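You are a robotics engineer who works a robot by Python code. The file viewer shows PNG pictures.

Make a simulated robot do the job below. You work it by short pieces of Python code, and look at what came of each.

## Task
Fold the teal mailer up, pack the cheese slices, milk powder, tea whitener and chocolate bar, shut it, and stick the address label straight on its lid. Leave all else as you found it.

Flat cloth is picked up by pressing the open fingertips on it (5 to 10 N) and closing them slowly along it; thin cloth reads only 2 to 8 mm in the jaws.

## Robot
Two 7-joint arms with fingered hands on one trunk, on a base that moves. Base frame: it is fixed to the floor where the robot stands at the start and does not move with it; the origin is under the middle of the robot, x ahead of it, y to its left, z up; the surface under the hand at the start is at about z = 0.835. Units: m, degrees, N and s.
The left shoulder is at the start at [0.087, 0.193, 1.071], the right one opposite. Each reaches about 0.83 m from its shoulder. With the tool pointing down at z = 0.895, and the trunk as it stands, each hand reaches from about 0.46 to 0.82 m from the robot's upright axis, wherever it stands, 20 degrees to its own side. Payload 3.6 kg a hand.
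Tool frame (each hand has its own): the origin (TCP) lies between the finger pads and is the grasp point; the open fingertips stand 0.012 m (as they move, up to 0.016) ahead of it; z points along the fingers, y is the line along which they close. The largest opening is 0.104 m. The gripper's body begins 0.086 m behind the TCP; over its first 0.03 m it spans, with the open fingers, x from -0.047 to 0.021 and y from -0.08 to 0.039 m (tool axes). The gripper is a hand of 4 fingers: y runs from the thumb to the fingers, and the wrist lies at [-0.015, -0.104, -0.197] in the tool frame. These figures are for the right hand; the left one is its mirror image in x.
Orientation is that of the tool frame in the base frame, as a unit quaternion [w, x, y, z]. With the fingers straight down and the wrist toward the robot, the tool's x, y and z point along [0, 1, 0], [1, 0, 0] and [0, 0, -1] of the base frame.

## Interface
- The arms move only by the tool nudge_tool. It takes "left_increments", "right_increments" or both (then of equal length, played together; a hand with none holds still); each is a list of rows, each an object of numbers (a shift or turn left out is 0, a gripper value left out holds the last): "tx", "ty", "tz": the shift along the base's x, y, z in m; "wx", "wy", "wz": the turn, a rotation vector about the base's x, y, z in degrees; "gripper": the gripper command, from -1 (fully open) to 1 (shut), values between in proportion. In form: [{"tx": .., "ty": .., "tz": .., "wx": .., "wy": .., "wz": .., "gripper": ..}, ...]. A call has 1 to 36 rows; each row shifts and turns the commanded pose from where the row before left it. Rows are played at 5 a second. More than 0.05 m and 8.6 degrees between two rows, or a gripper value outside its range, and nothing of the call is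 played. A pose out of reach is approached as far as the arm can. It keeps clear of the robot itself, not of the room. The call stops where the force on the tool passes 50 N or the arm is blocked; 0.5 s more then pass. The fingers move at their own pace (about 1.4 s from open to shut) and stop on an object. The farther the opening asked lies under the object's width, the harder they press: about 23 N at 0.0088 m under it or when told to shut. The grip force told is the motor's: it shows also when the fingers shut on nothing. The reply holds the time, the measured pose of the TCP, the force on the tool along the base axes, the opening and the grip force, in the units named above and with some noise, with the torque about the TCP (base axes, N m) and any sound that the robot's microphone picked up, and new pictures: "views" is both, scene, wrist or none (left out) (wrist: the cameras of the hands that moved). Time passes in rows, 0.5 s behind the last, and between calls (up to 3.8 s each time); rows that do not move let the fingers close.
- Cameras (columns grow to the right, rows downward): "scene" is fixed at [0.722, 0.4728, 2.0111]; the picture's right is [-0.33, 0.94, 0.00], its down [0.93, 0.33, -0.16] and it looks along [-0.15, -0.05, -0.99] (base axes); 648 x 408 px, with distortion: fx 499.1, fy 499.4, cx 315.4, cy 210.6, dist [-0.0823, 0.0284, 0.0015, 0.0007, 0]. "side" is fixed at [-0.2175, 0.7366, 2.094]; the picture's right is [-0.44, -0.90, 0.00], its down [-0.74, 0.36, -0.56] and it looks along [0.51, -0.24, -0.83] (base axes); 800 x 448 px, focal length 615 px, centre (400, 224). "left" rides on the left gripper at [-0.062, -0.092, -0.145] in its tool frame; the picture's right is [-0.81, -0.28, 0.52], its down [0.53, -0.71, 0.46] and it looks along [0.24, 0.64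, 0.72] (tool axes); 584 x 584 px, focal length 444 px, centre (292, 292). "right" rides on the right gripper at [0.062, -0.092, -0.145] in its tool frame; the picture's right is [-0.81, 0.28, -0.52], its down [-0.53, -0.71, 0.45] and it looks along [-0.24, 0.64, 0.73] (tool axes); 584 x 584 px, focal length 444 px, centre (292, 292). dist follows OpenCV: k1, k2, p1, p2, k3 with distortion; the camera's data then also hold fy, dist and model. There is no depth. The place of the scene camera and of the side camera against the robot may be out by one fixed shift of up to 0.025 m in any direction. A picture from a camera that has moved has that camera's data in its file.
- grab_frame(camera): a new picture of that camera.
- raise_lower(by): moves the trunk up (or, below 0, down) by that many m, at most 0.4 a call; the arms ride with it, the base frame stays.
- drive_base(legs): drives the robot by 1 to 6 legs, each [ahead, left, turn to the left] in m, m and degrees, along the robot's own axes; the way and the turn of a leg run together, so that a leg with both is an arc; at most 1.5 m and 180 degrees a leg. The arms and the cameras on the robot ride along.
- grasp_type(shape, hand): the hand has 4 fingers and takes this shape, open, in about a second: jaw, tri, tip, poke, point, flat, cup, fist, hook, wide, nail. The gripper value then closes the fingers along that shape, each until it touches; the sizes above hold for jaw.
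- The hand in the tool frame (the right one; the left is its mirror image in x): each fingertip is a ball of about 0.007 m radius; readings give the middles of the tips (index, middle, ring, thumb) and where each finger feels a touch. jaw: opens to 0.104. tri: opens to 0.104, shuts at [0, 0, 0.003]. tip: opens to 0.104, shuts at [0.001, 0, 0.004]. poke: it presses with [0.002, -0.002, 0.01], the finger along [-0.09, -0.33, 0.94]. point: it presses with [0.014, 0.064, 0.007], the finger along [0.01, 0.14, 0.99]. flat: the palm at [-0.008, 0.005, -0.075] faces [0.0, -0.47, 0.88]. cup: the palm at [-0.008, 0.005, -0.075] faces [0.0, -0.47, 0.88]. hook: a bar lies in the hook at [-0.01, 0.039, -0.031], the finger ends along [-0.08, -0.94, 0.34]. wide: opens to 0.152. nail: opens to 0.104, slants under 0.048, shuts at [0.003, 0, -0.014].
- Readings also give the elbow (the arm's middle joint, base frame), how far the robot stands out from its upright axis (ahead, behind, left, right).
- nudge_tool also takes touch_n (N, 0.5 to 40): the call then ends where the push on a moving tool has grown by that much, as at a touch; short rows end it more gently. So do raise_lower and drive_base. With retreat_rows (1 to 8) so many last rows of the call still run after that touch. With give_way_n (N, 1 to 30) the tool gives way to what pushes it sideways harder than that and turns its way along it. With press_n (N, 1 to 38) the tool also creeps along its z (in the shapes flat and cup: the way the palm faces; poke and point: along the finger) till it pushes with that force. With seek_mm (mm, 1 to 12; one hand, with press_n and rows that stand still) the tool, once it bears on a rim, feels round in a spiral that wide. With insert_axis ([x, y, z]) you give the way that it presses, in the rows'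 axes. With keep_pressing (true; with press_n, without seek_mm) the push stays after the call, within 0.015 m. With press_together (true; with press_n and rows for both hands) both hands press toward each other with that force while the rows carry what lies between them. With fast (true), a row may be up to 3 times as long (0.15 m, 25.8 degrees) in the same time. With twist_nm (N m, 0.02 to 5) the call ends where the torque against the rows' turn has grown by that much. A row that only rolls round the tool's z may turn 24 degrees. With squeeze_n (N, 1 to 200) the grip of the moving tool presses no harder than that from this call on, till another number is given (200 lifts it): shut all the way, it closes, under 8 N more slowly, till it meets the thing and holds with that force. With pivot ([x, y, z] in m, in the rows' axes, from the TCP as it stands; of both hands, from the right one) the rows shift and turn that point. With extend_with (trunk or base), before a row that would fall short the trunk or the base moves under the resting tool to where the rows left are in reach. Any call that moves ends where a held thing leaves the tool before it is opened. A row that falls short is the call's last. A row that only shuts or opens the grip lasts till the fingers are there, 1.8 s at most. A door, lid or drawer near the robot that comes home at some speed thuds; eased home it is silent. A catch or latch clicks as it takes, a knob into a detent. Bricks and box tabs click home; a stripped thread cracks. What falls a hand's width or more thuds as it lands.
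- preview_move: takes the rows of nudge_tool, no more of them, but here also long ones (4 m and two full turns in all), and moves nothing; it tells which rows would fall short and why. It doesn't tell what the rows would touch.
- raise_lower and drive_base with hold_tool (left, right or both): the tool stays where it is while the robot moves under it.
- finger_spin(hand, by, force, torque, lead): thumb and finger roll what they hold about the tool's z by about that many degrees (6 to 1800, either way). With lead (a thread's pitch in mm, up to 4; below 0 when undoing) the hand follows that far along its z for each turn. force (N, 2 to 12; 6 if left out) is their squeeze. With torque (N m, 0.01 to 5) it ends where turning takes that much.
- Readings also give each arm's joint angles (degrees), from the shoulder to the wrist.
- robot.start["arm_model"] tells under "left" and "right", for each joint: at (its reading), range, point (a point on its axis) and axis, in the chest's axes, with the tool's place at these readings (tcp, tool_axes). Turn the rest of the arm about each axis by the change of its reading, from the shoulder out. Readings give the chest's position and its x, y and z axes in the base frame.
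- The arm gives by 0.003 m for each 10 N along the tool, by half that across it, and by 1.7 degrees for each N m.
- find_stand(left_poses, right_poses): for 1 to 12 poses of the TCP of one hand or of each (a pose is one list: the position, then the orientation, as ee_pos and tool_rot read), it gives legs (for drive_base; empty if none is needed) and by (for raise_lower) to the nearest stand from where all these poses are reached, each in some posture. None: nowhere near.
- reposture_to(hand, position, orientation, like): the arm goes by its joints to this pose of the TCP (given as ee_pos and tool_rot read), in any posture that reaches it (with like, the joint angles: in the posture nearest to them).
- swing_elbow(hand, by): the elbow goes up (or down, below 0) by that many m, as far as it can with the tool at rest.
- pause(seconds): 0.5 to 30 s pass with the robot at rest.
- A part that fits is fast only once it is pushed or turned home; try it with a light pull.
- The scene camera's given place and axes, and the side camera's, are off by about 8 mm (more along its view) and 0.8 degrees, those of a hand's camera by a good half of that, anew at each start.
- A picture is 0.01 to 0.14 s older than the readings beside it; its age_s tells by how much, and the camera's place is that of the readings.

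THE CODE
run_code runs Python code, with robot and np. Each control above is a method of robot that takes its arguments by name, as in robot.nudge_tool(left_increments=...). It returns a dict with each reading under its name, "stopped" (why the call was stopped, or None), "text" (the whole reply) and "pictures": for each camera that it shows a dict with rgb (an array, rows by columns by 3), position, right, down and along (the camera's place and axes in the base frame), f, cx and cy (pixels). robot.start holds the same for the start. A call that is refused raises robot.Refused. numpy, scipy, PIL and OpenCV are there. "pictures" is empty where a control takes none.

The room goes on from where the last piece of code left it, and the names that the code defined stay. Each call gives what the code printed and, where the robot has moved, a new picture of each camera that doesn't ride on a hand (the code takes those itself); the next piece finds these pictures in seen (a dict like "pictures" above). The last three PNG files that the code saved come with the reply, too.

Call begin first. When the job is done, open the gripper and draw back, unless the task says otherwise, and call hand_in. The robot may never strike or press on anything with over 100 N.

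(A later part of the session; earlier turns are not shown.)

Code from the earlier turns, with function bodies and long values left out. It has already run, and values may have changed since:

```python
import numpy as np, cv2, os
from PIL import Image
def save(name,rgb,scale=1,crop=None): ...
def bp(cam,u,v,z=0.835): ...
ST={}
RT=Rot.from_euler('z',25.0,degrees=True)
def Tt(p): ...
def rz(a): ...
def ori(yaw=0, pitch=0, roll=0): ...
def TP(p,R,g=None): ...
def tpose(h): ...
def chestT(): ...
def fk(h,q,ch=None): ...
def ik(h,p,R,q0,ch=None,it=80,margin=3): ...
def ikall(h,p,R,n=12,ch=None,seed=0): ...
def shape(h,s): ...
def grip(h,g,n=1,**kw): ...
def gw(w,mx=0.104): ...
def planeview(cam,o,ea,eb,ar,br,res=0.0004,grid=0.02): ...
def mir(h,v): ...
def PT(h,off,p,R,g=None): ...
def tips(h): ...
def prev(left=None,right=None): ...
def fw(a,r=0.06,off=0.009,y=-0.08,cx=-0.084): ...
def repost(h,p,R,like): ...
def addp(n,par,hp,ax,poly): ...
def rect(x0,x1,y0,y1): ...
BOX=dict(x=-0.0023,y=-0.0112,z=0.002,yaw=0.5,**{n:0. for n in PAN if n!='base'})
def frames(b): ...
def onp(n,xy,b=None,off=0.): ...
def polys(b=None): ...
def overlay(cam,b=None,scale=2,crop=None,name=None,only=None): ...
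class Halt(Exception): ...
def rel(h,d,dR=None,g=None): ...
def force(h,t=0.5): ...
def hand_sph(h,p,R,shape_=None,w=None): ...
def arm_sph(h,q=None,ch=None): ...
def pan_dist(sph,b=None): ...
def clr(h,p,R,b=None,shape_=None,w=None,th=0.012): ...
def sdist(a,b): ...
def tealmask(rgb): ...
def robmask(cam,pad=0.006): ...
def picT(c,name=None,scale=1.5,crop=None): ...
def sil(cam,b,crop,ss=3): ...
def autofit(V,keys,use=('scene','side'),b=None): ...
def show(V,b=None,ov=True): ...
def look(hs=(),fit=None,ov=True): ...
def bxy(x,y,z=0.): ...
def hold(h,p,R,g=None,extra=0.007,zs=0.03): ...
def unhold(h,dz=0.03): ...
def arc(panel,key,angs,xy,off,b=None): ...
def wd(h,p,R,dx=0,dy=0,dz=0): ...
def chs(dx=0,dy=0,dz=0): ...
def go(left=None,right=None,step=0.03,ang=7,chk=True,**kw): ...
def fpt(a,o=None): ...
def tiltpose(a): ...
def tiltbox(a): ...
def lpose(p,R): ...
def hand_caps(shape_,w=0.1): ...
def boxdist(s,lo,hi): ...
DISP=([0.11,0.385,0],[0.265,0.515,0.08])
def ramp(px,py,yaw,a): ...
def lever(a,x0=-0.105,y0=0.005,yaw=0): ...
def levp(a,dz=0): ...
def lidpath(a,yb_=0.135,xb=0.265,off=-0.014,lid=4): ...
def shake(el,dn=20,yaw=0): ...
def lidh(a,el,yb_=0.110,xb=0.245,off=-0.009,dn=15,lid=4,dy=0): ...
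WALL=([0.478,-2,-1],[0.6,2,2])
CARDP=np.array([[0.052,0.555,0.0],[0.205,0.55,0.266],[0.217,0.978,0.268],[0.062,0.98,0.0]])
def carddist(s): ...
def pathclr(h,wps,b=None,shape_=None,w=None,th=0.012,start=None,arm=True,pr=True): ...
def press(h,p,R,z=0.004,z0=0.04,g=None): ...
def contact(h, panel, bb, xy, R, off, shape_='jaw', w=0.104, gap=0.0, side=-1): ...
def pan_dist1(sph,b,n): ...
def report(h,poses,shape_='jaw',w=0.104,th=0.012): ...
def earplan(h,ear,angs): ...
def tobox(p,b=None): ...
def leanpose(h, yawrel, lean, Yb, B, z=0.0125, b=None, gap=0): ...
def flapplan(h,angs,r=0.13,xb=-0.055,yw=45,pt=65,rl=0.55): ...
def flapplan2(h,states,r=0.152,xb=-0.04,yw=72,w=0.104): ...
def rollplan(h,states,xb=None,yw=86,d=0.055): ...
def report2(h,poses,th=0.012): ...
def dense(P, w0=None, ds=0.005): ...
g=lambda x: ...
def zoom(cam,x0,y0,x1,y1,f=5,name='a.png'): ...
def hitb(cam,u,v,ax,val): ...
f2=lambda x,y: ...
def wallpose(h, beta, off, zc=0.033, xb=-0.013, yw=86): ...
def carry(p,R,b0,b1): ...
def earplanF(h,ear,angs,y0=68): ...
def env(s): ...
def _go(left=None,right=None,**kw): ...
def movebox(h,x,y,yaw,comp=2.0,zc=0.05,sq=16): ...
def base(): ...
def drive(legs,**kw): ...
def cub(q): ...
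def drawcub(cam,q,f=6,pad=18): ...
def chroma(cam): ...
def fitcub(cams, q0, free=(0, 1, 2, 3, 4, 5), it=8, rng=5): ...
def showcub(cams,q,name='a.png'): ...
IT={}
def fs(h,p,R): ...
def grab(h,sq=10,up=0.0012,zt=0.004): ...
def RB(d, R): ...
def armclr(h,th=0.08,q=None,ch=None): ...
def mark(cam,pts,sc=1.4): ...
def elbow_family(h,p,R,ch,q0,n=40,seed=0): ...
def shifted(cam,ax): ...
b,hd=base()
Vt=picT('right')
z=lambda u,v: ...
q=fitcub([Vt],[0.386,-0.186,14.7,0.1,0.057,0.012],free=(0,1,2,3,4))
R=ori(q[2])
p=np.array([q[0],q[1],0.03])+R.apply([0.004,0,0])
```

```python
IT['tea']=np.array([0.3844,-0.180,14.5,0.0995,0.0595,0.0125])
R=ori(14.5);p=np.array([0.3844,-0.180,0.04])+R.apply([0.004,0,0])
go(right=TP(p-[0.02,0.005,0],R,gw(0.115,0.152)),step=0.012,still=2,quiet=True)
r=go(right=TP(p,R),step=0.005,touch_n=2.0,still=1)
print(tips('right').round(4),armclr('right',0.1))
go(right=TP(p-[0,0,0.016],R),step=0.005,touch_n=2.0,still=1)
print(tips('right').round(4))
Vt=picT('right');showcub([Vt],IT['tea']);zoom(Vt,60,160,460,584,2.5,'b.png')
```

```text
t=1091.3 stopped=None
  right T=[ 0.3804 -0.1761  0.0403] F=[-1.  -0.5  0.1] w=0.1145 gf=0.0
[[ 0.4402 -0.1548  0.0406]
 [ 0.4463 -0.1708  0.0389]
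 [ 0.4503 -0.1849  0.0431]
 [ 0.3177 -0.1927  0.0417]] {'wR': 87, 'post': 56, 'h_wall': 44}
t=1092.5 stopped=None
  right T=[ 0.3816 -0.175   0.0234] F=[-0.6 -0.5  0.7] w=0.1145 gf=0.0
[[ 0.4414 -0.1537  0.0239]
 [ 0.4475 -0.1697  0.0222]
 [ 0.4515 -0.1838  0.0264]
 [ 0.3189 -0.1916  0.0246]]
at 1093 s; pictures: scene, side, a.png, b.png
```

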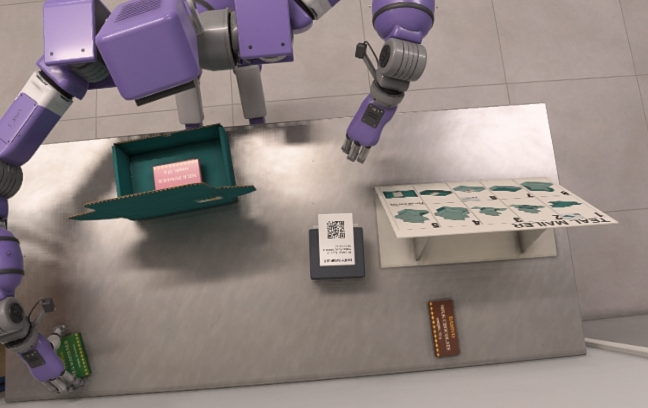

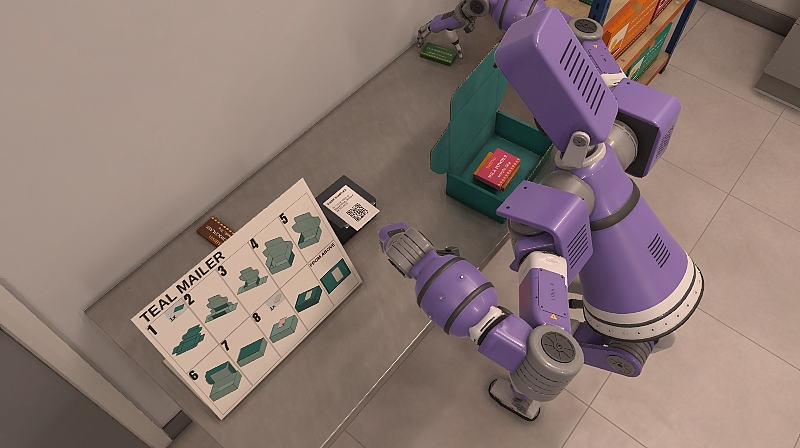

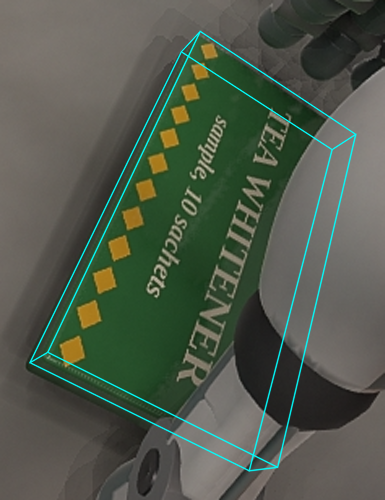

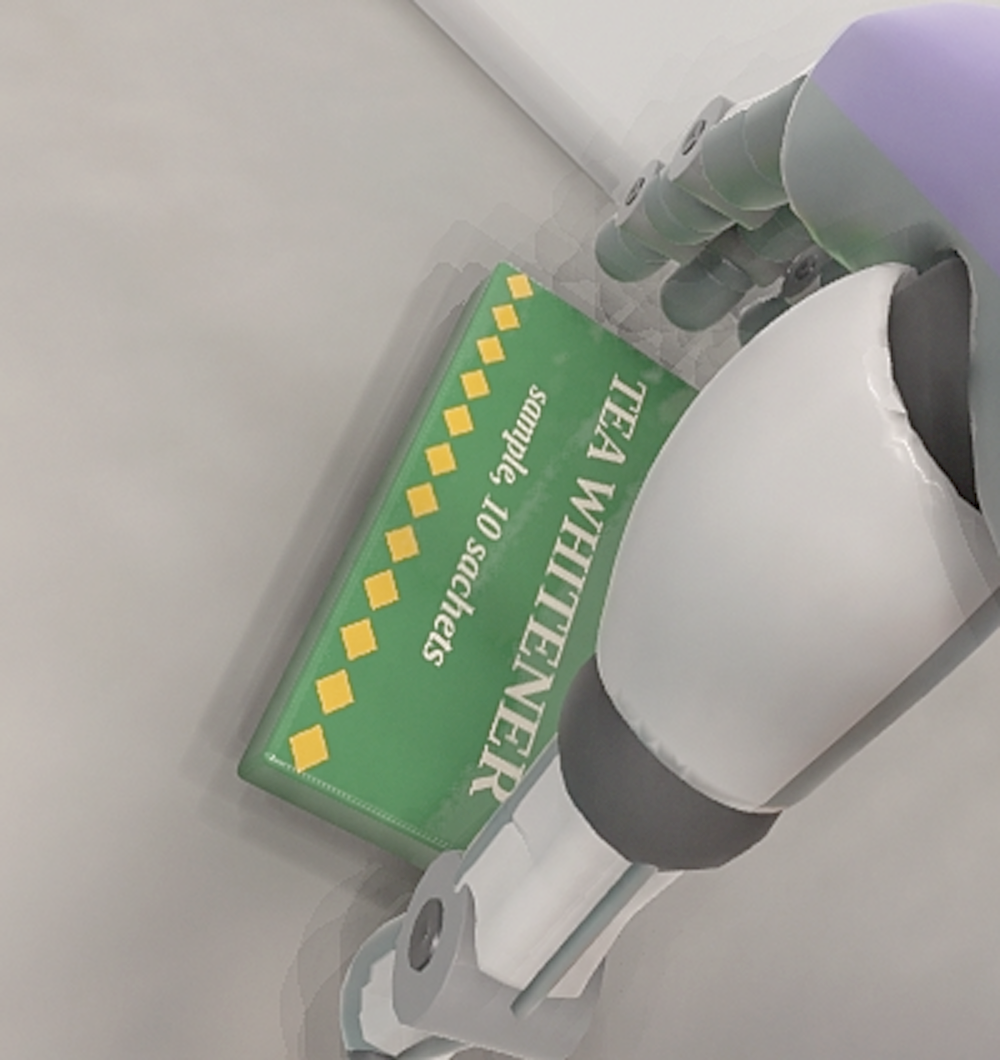

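```python
grab('right',sq=10,up=0.003,zt=0.002)
print(tips('right').round(4)); zt_tea=tpose('right')[0][2]
go(right=rel('right',[-0.002,0,0.02]),step=0.005,quiet=True)
go(right=rel('right',[-0.02,0.03,0.07]),step=0.012)
Vt=picT('right');zoom(Vt,60,160,460,584,2.5,'b.png')
print(armclr('right',0.1),zt_tea)
```

```text
t=1094.5 stopped=stopped in row 7 (right hand): the force on the tool changed by as much as was asked; the commanded pose now lies on the row's line, as far along as the tool got
  right T=[ 0.3815 -0.175   0.0089] F=[ 0.6 -0.2  0.5] w=0.1145 gf=0.1
  # right_touch: [-, [-0.0072, 0.0678, 0.0092], -, -]
  # stopped in row 7 (right hand): the force on the tool changed by as much as was asked; the commanded pose now lies on the row's line, as far along as the tool got
tips z [0.0094 0.0078 0.012  0.01  ]
t=1097.2 stopped=None
  right T=[ 0.3808 -0.1753  0.0114] F=[ 0.  -0.3  0.4] w=0.0967 gf=9.9
  # right_touch: [[0.0061, 0.0478, 0.0014], [-0.0103, 0.0485, 0.0043], [-0.0268, 0.0477, 0.0001], [0.001, -0.0525, -0.0025]]
tips z [0.0085 0.0074 0.0109 0.009 ]
[[ 0.4301 -0.1561  0.0085]
 [ 0.4348 -0.1719  0.0074]
 [ 0.4384 -0.1879  0.0109]
 [ 0.3239 -0.1898  0.009 ]]
t=1100.5 stopped=None
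  right T=[ 0.3582 -0.1449  0.1012] F=[-0.9  0.3  0.1] w=0.0955 gf=10.1
  # right_touch: [[0.0058, 0.0484, -0.0001], [-0.0104, 0.0478, 0.0041], [-0.0271, 0.0483, 0.0], [0.0002, -0.0522, -0.0005]]
{'wR': 86, 'post': 49, 'h_wall': 66} 0.011400000000000077
at 1101 s; pictures: scene, side, b.png
```

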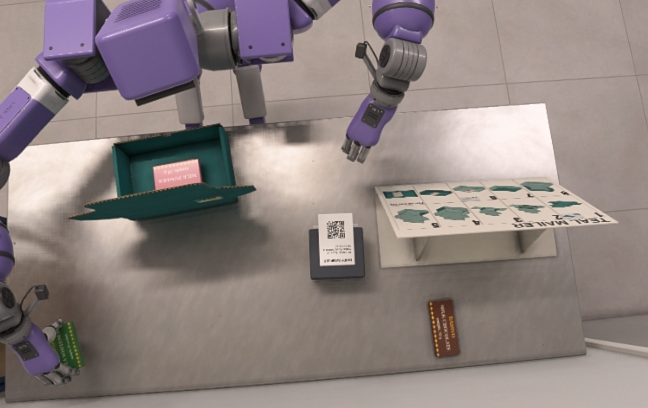

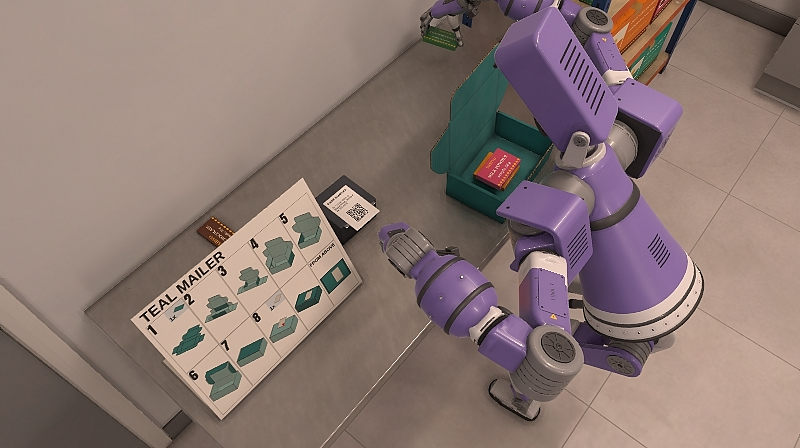

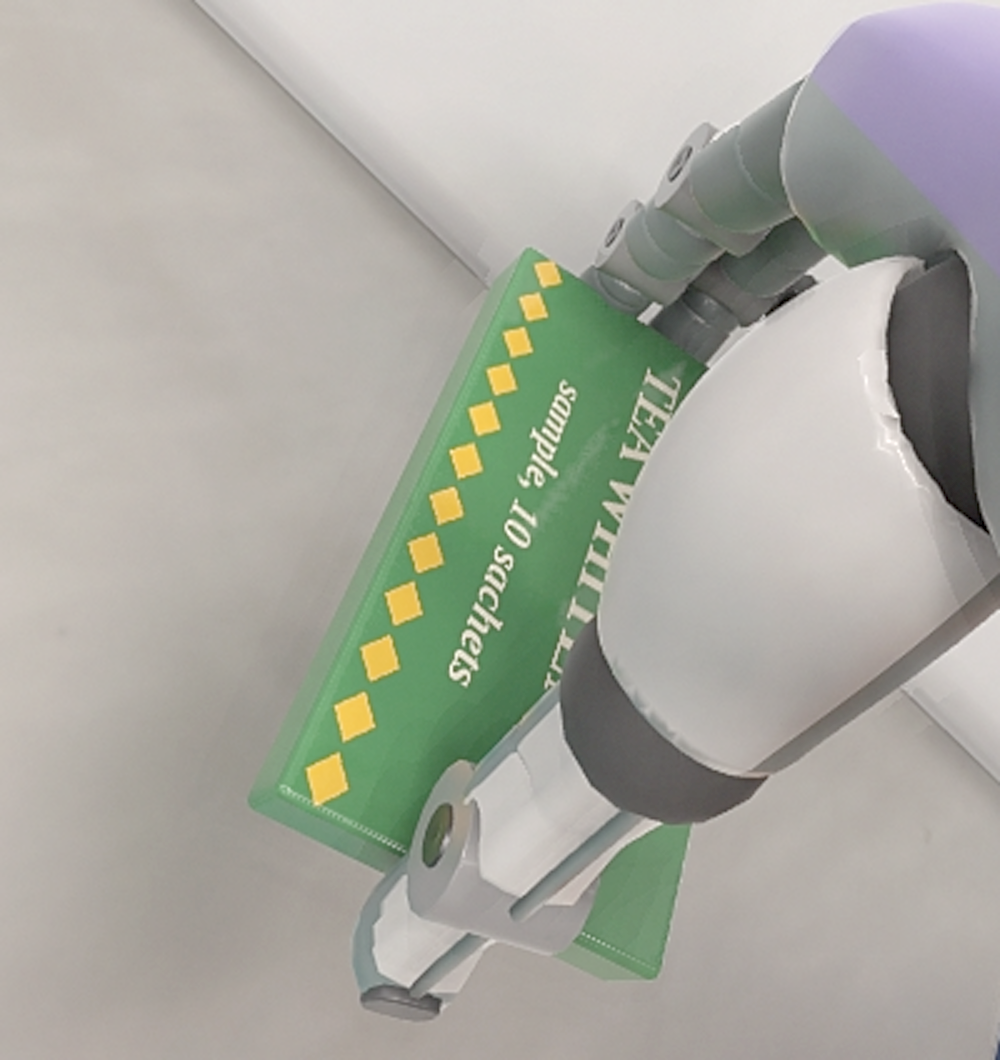

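```python
go(right=TP([0.365,-0.157,0.10],ori(12)),step=0.01,quiet=True)
p,R=tpose('right');q=ST['right_joint angles']
m={}
for dx in np.arange(0,-0.33,-0.02):
    for k,v in list(clr('right',p+[dx,0,0],R,th=0.08).items())+list(armclr('right',0.08,q=q,ch=chs(dx)).items()): m[k]=min(m.get(k,999),v)
print(m)
r=drive([[-0.30,0,0]],touch_n=5)
print(tpose('right')[0],ST['right_grip_width'],armclr('right',0.1))
Vt=picT('right');zoom(Vt,60,160,460,584,2.5,'b.png')
```

```text
{'post': 50, 'wR': 28, 'lid': 78}
stopped None base (array([-0.62508272,  0.15565504]), -0.10000000000000142) ['stands out: [0.765, 0.284, 0.533, 0.477]']
[ 0.06371438 -0.1558266   0.1003    ] 0.0935 {'h_wR': 38}
at 1108 s; pictures: scene, side, b.png
```

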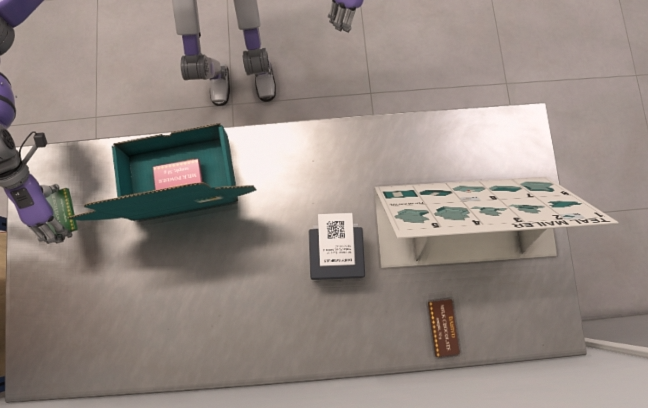

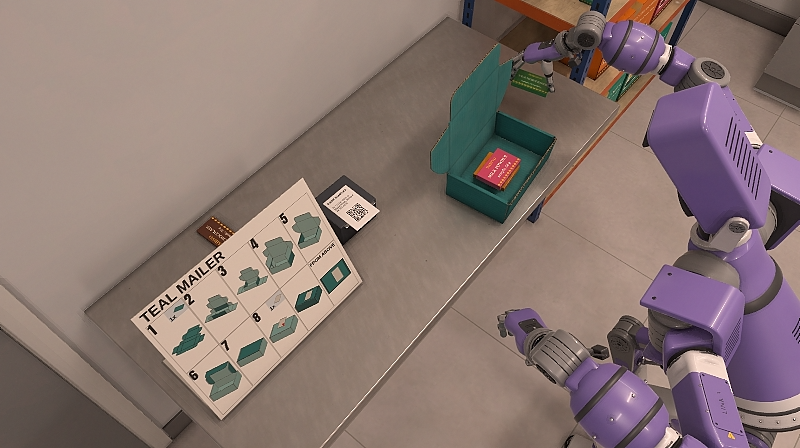

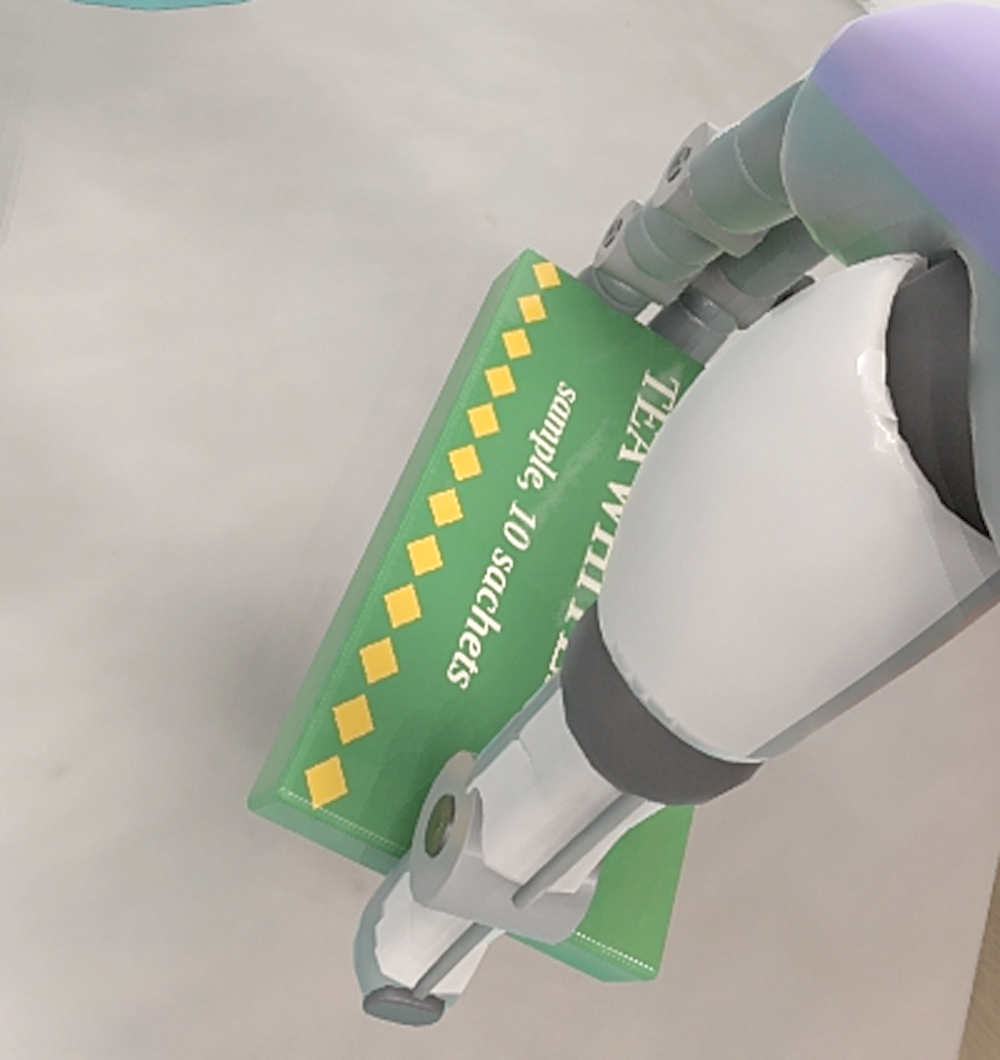

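```python
print(ST['right_touch'],np.round(ST['right_fingertips'],4),ST['right_finger_force'])
yw=BOX['yaw']+90
Rf=ori(yw);pf=bxy(0.004,0,0.047)+Rf.apply([0.004,0.0,0])
w=[TP([-0.06,-0.13,0.12],ori(35)),TP([-0.06,-0.03,0.135],ori(70)),TP([pf[0]-0.02,pf[1],0.125],Rf),TP([pf[0],pf[1],0.10],Rf),TP(pf,Rf)]
pathclr('right',w,th=0.04,w=0.11);prev(right=w)
print([wd('right',Tt(a[0]),RT.inv()*a[1])[0] for a in w])
```

```text
[[0.0057, 0.0486, -0.0006], [-0.0105, 0.0478, 0.0037], [-0.0274, 0.048, 0.0], [-0.0001, -0.0514, -0.0005]] [[ 0.0055  0.0526  0.0037]
 [-0.0103  0.0531  0.0039]
 [-0.027   0.0536  0.0005]
 [ 0.0006 -0.0591  0.0017]] 9.4
right [{'wR': 36}, {}, {}, {}, {'lid': 40}]
every row is in reach
[0.443, 0.477, 0.538, 0.555, 0.551]
at 1108 s; pictures: scene, side
```

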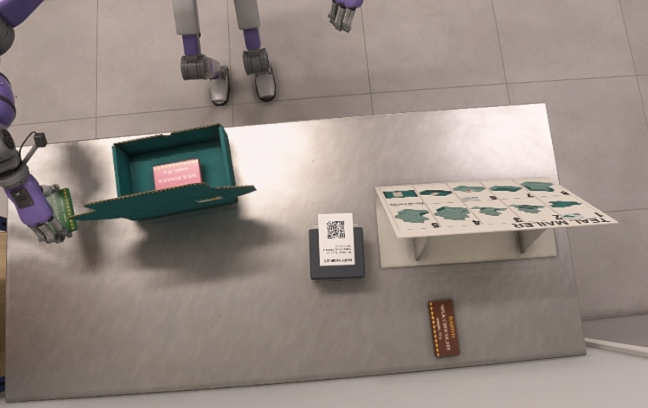

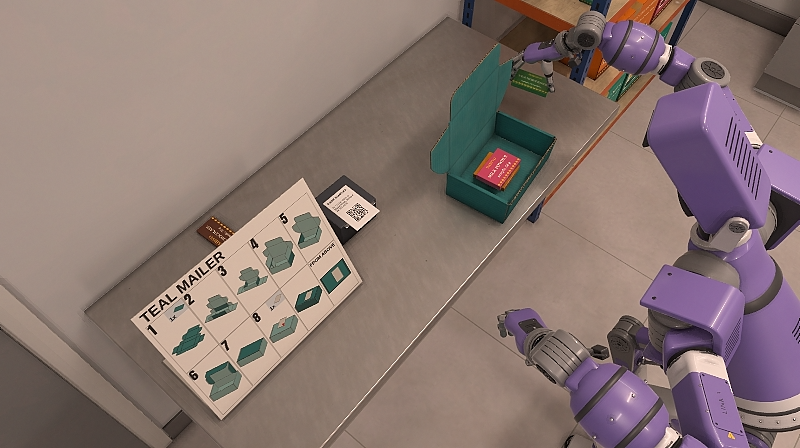

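```python
w[-1]=TP(pf+[0,0,0.018],Rf)
go(right=w,step=0.025,ang=6)
r=go(right=TP(pf-[0,0,0.01],Rf),step=0.003,touch_n=2.0)
print(tips('right').round(4))
V=look(('right',),ov=False)
```

```text
t=1112.7 stopped=None
  right T=[-0.0134  0.0926  0.0633] F=[-0.2 -0.  -1. ] w=0.0932 gf=10.3
  # right_touch: [[0.0057, 0.0483, 0.0003], [-0.0108, 0.0478, 0.0034], [-0.028, 0.0485, 0.0013], [-0.0002, -0.0522, 0.0]]
t=1115.0 stopped=stopped in row 9 (right hand): the force on the tool changed by as much as was asked; the commanded pose now lies on the row's line, as far along as the tool got
  right T=[-0.0143  0.0919  0.0453] F=[ 0.8 -0.2  1.7] w=0.0958 gf=10.4
  # right_touch: [[0.0052, 0.0475, -0.0005], [-0.0109, 0.0479, 0.004], [-0.0274, 0.0481, -0.0007], [0.0008, -0.052, -0.0005]]
  # stopped in row 9 (right hand): the force on the tool changed by as much as was asked; the commanded pose now lies on the row's line, as far along as the tool got
[[-0.0253  0.1436  0.0412]
 [-0.0097  0.1458  0.0411]
 [ 0.0064  0.1492  0.0446]
 [-0.0088  0.0338  0.0432]]
at 1115 s; pictures: scene, side, fixed.png, hands.png
```

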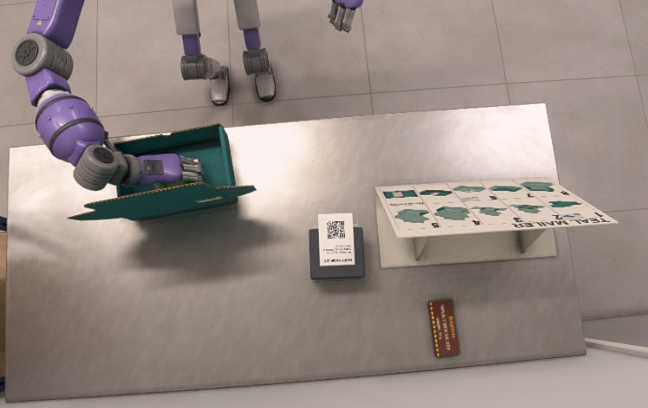

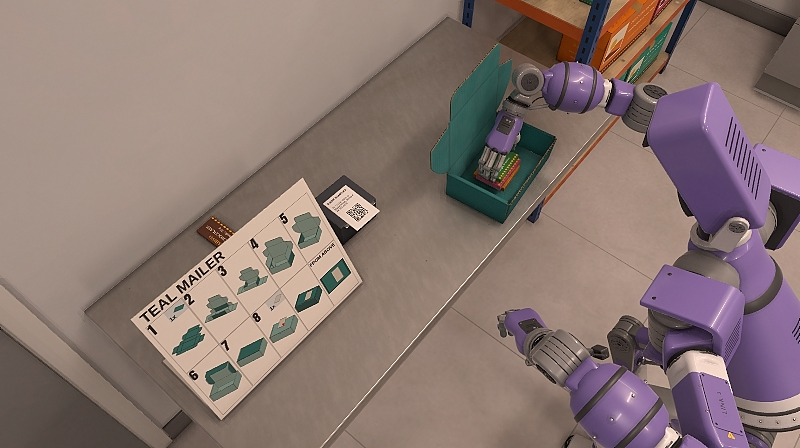

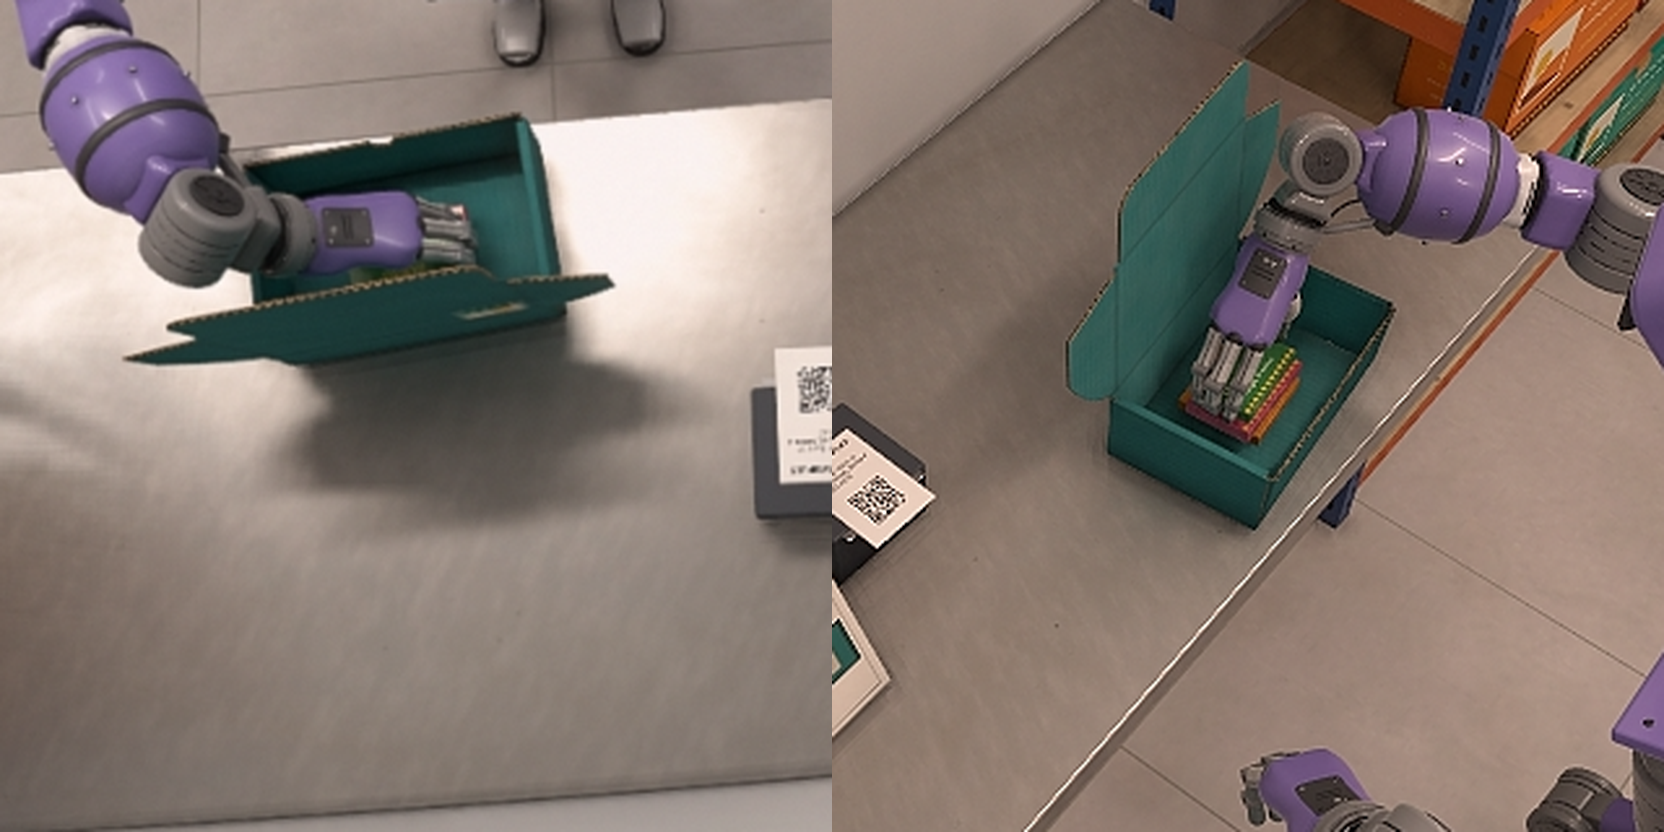

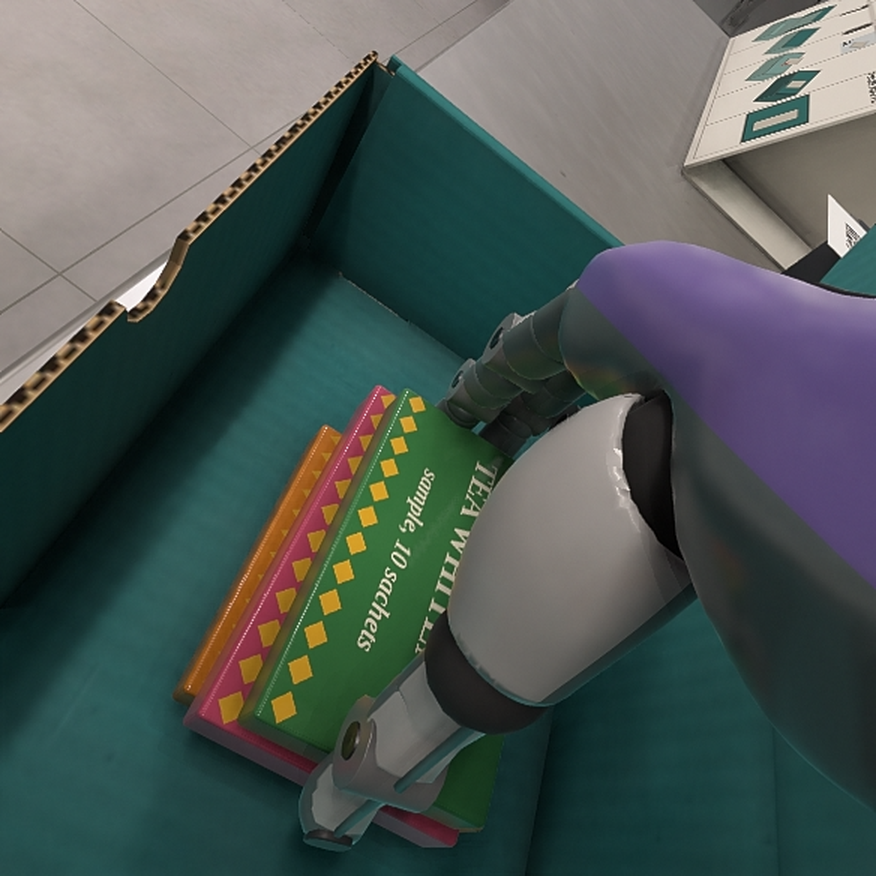

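```python
go(right=rel('right',[0,0,0],g=gw(0.118,0.152)),still=3,squeeze_n=200)
go(right=rel('right',[0,0,0.025]),step=0.008,quiet=True)
go(right=rel('right',[-0.015,0,0.06]),step=0.02,quiet=True)
Vt=picT('right');save('a.png',Vt['rgb'],1.4)
go(right=[TP([-0.12,0.0,0.14],ori(65)),TP(*RB([0.33,-0.30,0.14],ori(30)))],step=0.03)
r=shape('right','jaw')
print(ST['right_joint angles'],ST['left_joint angles'])
V=look(fit=['x','y','yaw','lid','wL','wR'])
```

```text
t=1117.1 stopped=None
  right T=[-0.0143  0.0919  0.0451] F=[ 0.1 -0.   0.1] w=0.1181 gf=0.0
t=1122.7 stopped=None
  right T=[-0.2968 -0.1448  0.1413] F=[ 0.2 -0.1 -0.9] w=0.1181 gf=0.1
[127.0, 109.9, -65.0, 140.5, 108.9, -70.6, 3.8] [102.8, 130.1, -56.0, 133.7, 129.9, -59.6, -31.3]
{'x': -0.0138, 'y': 0.0923, 'yaw': 6.1112, 'lid': -2.6731, 'wL': -7.0638, 'wR': 1.7265}
at 1125 s; pictures: scene, side, a.png, fixed.png
```

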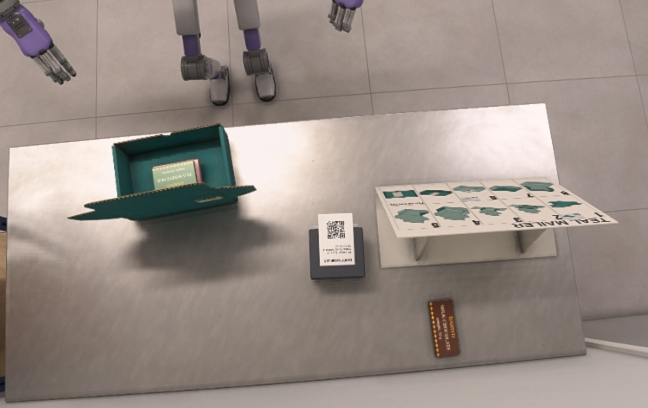

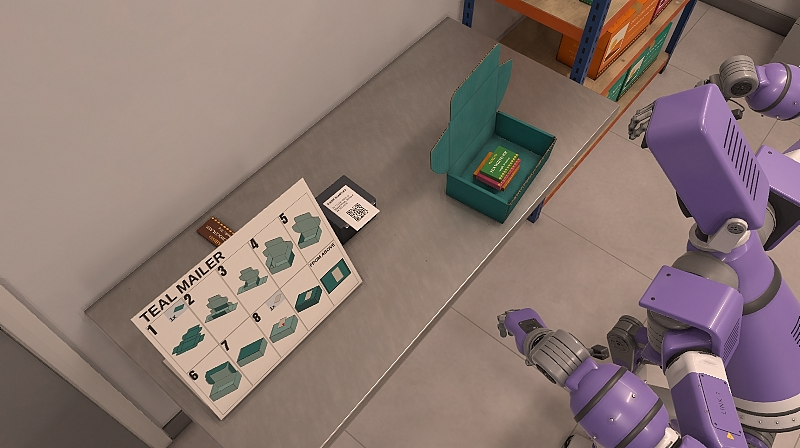

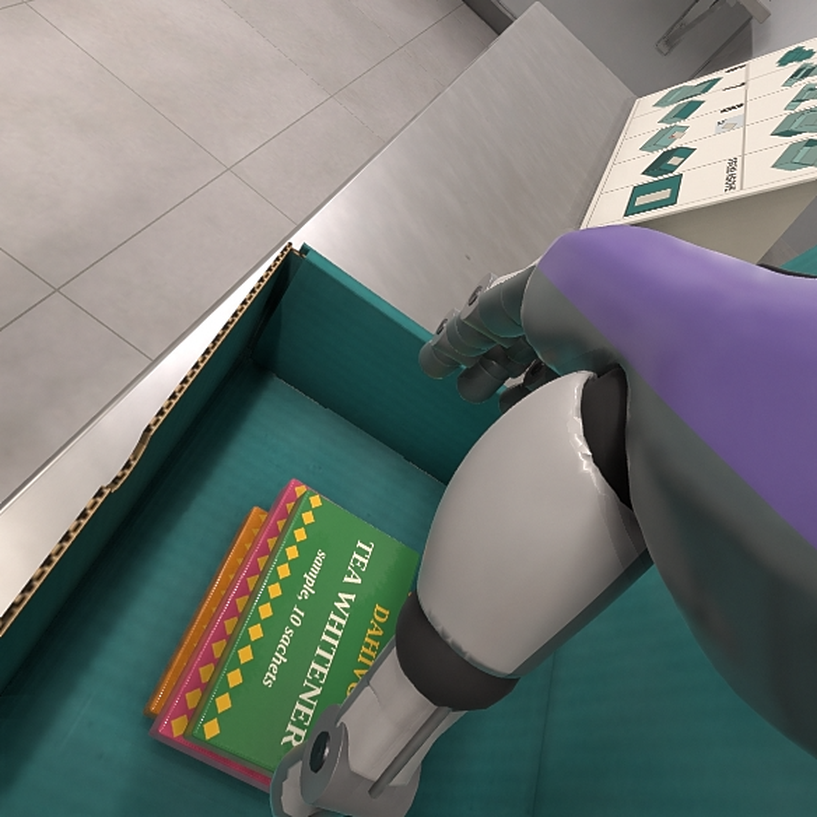

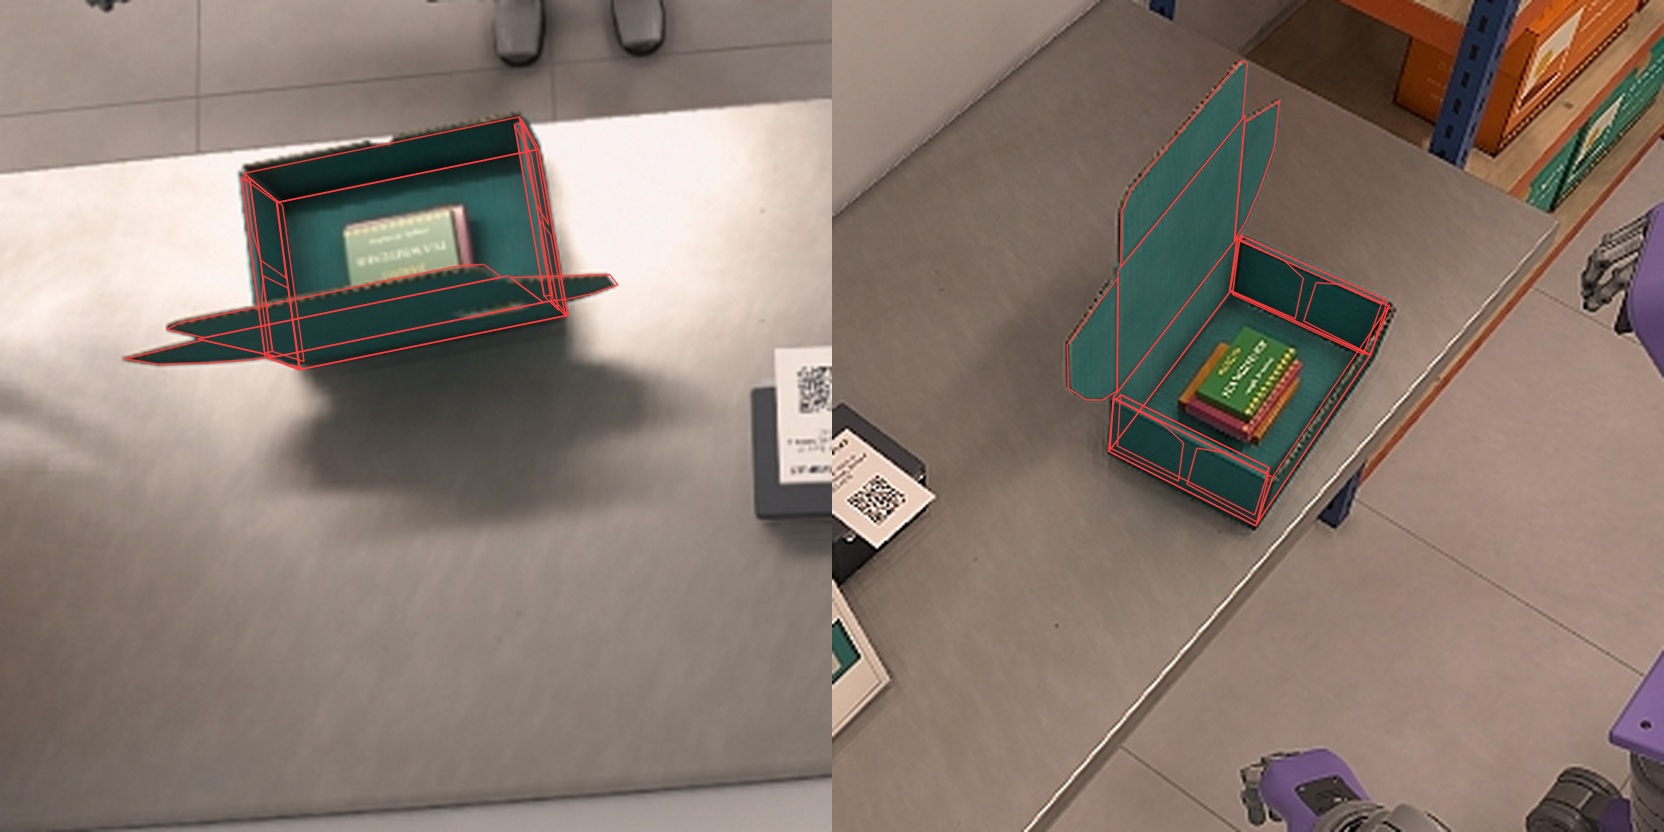

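```python
def chb(ax,ay,hd,dz=0):
    b,h0=base();c,C=chestT();d=rz(hd-h0)
    return np.array([ax,ay,dz])+d.apply(c-np.r_[b,0]),d.as_matrix()@C
print(CARDP,DISP)
Rc=ori(91);pc=np.array([0.385,0.678,0.012])
q0=[125,45,-80,65,84,-62,20]
for ax,ay,hd in [(-0.33,0.45,45),(-0.33,0.5,45),(-0.33,0.45,60),(-0.33,0.5,60),(-0.33,0.55,60),(-0.35,0.5,60),(-0.33,0.5,75),(-0.35,0.5,75),(-0.31,0.52,30)]:
    ch=chb(ax,ay,hd)
    q,e=ik('right',pc,Rc,q0,ch);pts=fk('right',q,ch)[2]
    print((ax,ay,hd),round(e,4),q.round(0),pts[1].round(2),pts[3].round(3),round(np.linalg.norm(pts[5]-pts[1]),3),armclr('right',0.12,q=q,ch=ch))
s=hand_sph('right',pc,Rc,'jaw',0.075);print({k:round(v*1000) for k,v in env(s).items()})
```

```text
[[0.052 0.555 0.   ]
 [0.205 0.55  0.266]
 [0.217 0.978 0.268]
 [0.062 0.98  0.   ]] ([0.11, 0.385, 0], [0.265, 0.515, 0.08])
(-0.33, 0.45, 45) 0.0 [108.  45. -57.  48.  95. -73. -50.] [-0.13  0.38  0.23] [0.174 0.397 0.18 ] 0.572 {'lid': 114, 'wL': 44, 'wall': 26, 'disp': 45, 'card': 61}
(-0.33, 0.5, 45) 0.0 [105.  54. -56.  56.  98. -74. -50.] [-0.13  0.43  0.23] [0.173 0.399 0.177] 0.556 {'wL': 61, 'wall': 26, 'disp': 42, 'card': 60}
(-0.33, 0.45, 60) 0.0 [ 93.  71. -48.  62. 102. -70. -47.] [-0.12  0.43  0.23] [0.185 0.384 0.185] 0.543 {'wL': 54, 'wall': 26, 'disp': 50, 'card': 67}
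(-0.33, 0.5, 60) 0.0 [ 85.  79. -45.  67. 109. -68. -51.] [-0.12  0.48  0.23] [0.177 0.392 0.198] 0.532 {'wL': 72, 'wall': 26, 'disp': 63, 'card': 59}
(-0.33, 0.55, 60) 0.0 [ 90.  88. -59.  70. 121. -64. -58.] [-0.12  0.53  0.23] [0.166 0.406 0.224] 0.526 {'wL': 89, 'wall': 26, 'disp': 76, 'card': 46}
(-0.35, 0.5, 60) 0.0 [ 88.  75. -43.  59. 106. -73. -55.] [-0.14  0.48  0.23] [0.162 0.413 0.189] 0.552 {'wL': 85, 'wall': 26, 'disp': 54, 'card': 50}
(-0.33, 0.5, 75) 0.0001 [127. 104. -96.  69. 122. -65. -59.] [-0.12  0.53  0.23] [0.164 0.409 0.226] 0.527 {'wL': 92, 'wall': 26, 'disp': 77, 'card': 44}
(-0.35, 0.5, 75) 0.0002 [127. 100. -96.  61. 124. -67. -63.] [-0.14  0.53  0.23] [0.152 0.429 0.227] 0.547 {'wL': 103, 'wall': 26, 'disp': 77, 'card': 34}
(-0.31, 0.52, 30) 0.0 [111.  33. -60.  49.  95. -74. -52.] [-0.14  0.4   0.23] [0.169 0.405 0.179] 0.57 {'wL': 56, 'wall': 26, 'disp': 44, 'card': 57}
{'post': 934, 'shelf': 902, 'wall': 40, 'disp': 100, 'card': 129}
at 1125 s; pictures: none, as the robot has not moved
```

```python
cs=V['side']
pts={'%.1f,%.1f'%(x,y):(x,y,-0.835) for x in(-0.4,-0.7,-1.0) for y in(0,0.3,0.6,0.9,1.2)}
Image.fromarray(mark(cs,pts,1.5)).save('a.png')
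Vl=picT('left');Image.fromarray(mark(Vl,pts,1.3)).save('b.png')
print(Tt(ST['left_elbow']),Tt(ST['right_elbow']),base())
```

```text
[-0.70564823  0.60566602  0.3155    ] [-0.61987417 -0.33954233  0.2404    ] (array([-0.62508272,  0.15565504]), -0.10000000000000142)
at 1127 s; pictures: a.png, b.png
```

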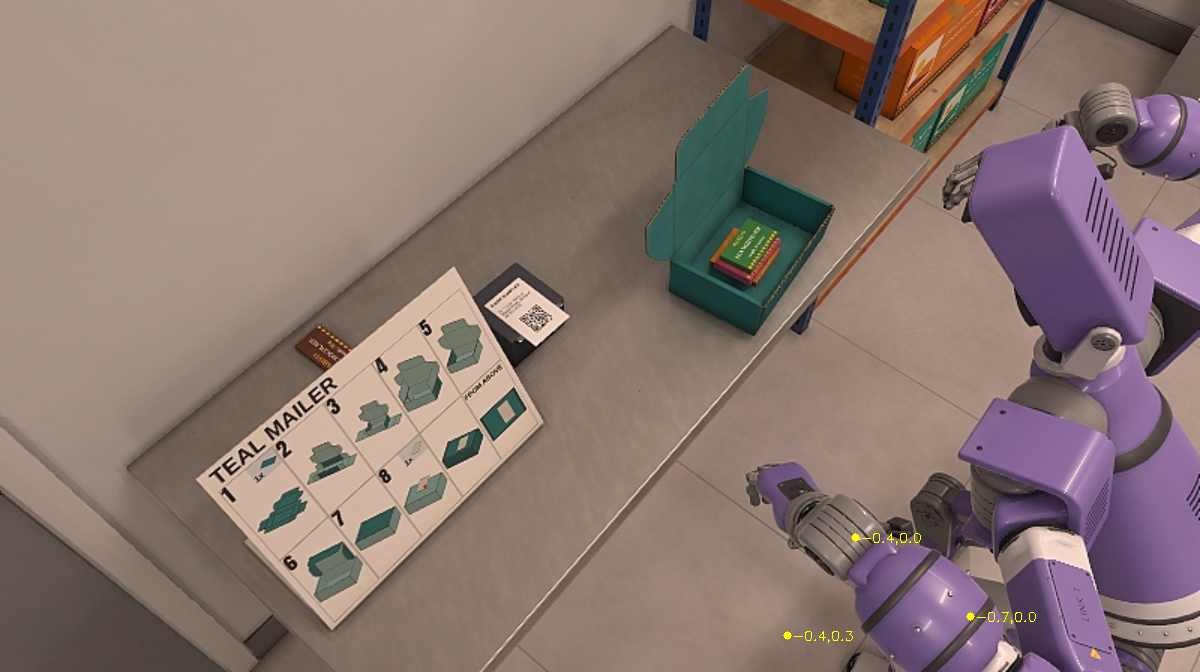

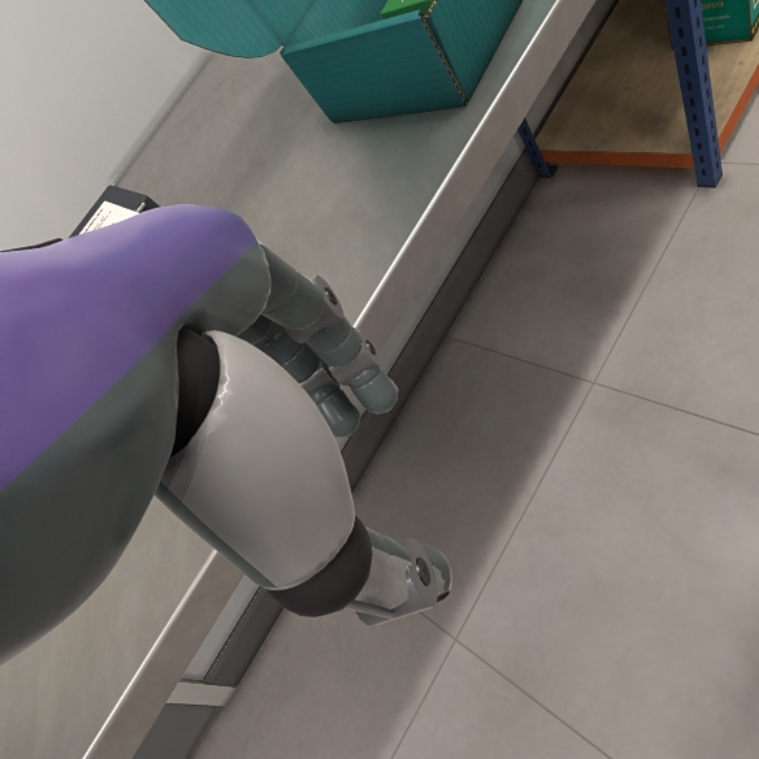

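```python
def driveT(x,y,**kw):
    b,hd=base();d=rz(-hd).apply([x-b[0],y-b[1],0]);return drive([[d[0],d[1],0]],**kw)
driveT(-0.55,0.48)
drive([[0,0,58]],touch_n=5)
print(tpose('right')[0],armclr('right',0.15),armclr('left',0.15),ST['right_joint angles'])
w=[TP([0.0,0.47,0.15],ori(70)),TP([0.13,0.44,0.14],ori(60))]
pathclr('right',w,th=0.08);prev(right=w)
```

```text
stopped None base (array([-0.54737295,  0.47823687]), -0.1999999999999993) ['stands out: [0.408, 0.285, 0.532, 0.565]']
stopped None base (array([-0.550407  ,  0.48285147]), 57.599999999999994) ['stands out: [0.408, 0.285, 0.533, 0.565]']
[-0.12006412  0.59719369  0.1404    ] {'F': 102, 'lid': 141, 'tuck': 142, 'eFL': 103, 'eBL': 147, 'sL': 100, 'tL': 100, 'iL': 101, 'wL': 141} {} [127.0, 109.9, -65.0, 140.5, 108.9, -70.6, 3.8]
right [{'card': 78}, {'disp': 49, 'card': 40}]
every row is in reach
at 1142 s; pictures: scene, side
```

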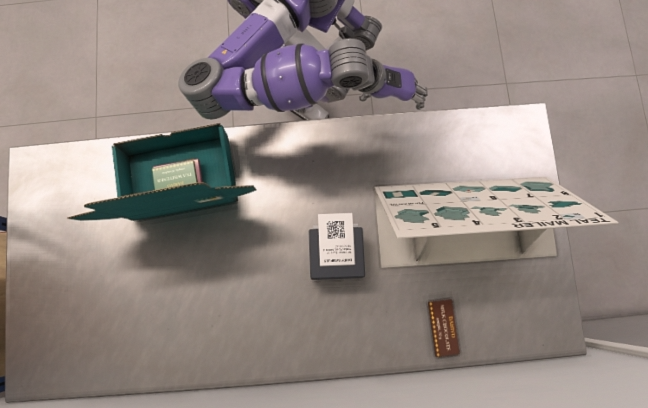

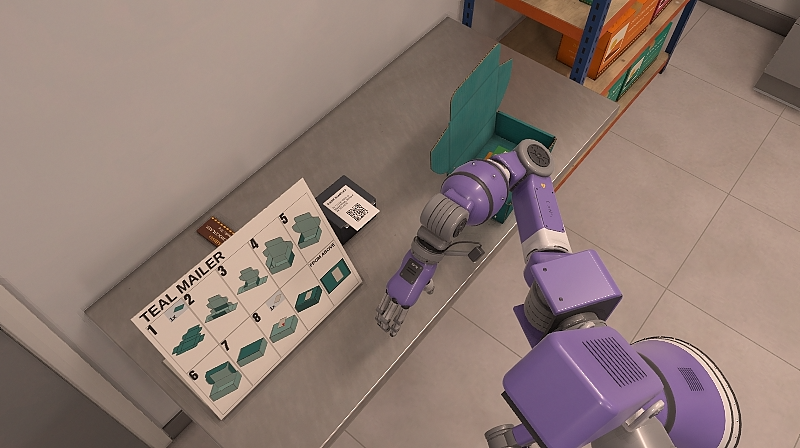

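```python
w=[TP([-0.03,0.5,0.15],ori(60)),TP([0.14,0.45,0.15],ori(25))]
pathclr('right',w,th=0.08);prev(right=w)
q=ST['right_joint angles']
for a in w:
    q,e=ik('right',Tt(a[0]),RT.inv()*a[1],q);print(e,q.round(0),fk('right',q)[2][3].round(3),armclr('right',0.12,q=q))
go(right=w,step=0.025)
def drivecheck(h,d,th=0.1,n=12):
    p,R=tpose(h);q=ST[h+'_joint angles'];m={}
    for f in np.linspace(0,1,n):
        dd=np.r_[d,0][:3]*f;s=hand_sph(h,p+dd,R);o={'h_'+k:round(v[0]*1000) for k,v in pan_dist(s).items()};o.update({'h_'+k:round(v*1000) for k,v in env(s).items()});o.update(armclr(h,th,q=q,ch=chs(*dd)))
        for k,v in o.items():
            if v<th*1000: m[k]=min(m.get(k,999),v)
    return m
print(ST['right_joint angles'],Tt(ST['right_elbow']).round(3),drivecheck('right',[0.22,0.0]))
```

```text
right [{}, {'disp': 59, 'card': 34}]
every row is in reach
8.25739104100949e-06 [127. 126. -65. 132. 104. -74.   6.] [-0.201  0.169  0.237] {}
1.3377011691559336e-05 [107. 117. -59. 104.  87. -68.  25.] [-0.156  0.202  0.282] {'lid': 97, 'tuck': 83, 'wL': 86}
t=1148.3 stopped=None
  right T=[0.1411 0.4508 0.1474] F=[-0.2  0.7 -0.1] w=0.0969 gf=0.0
[118.0, 114.7, -65.6, 104.3, 82.9, -73.3, 23.8] [-0.147  0.206  0.258] {'h_disp': 57, 'h_card': 59, 'lid': -42, 'tuck': -56, 'wL': -29, 'h_wall': 41}
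at 1149 s; pictures: scene, side
```

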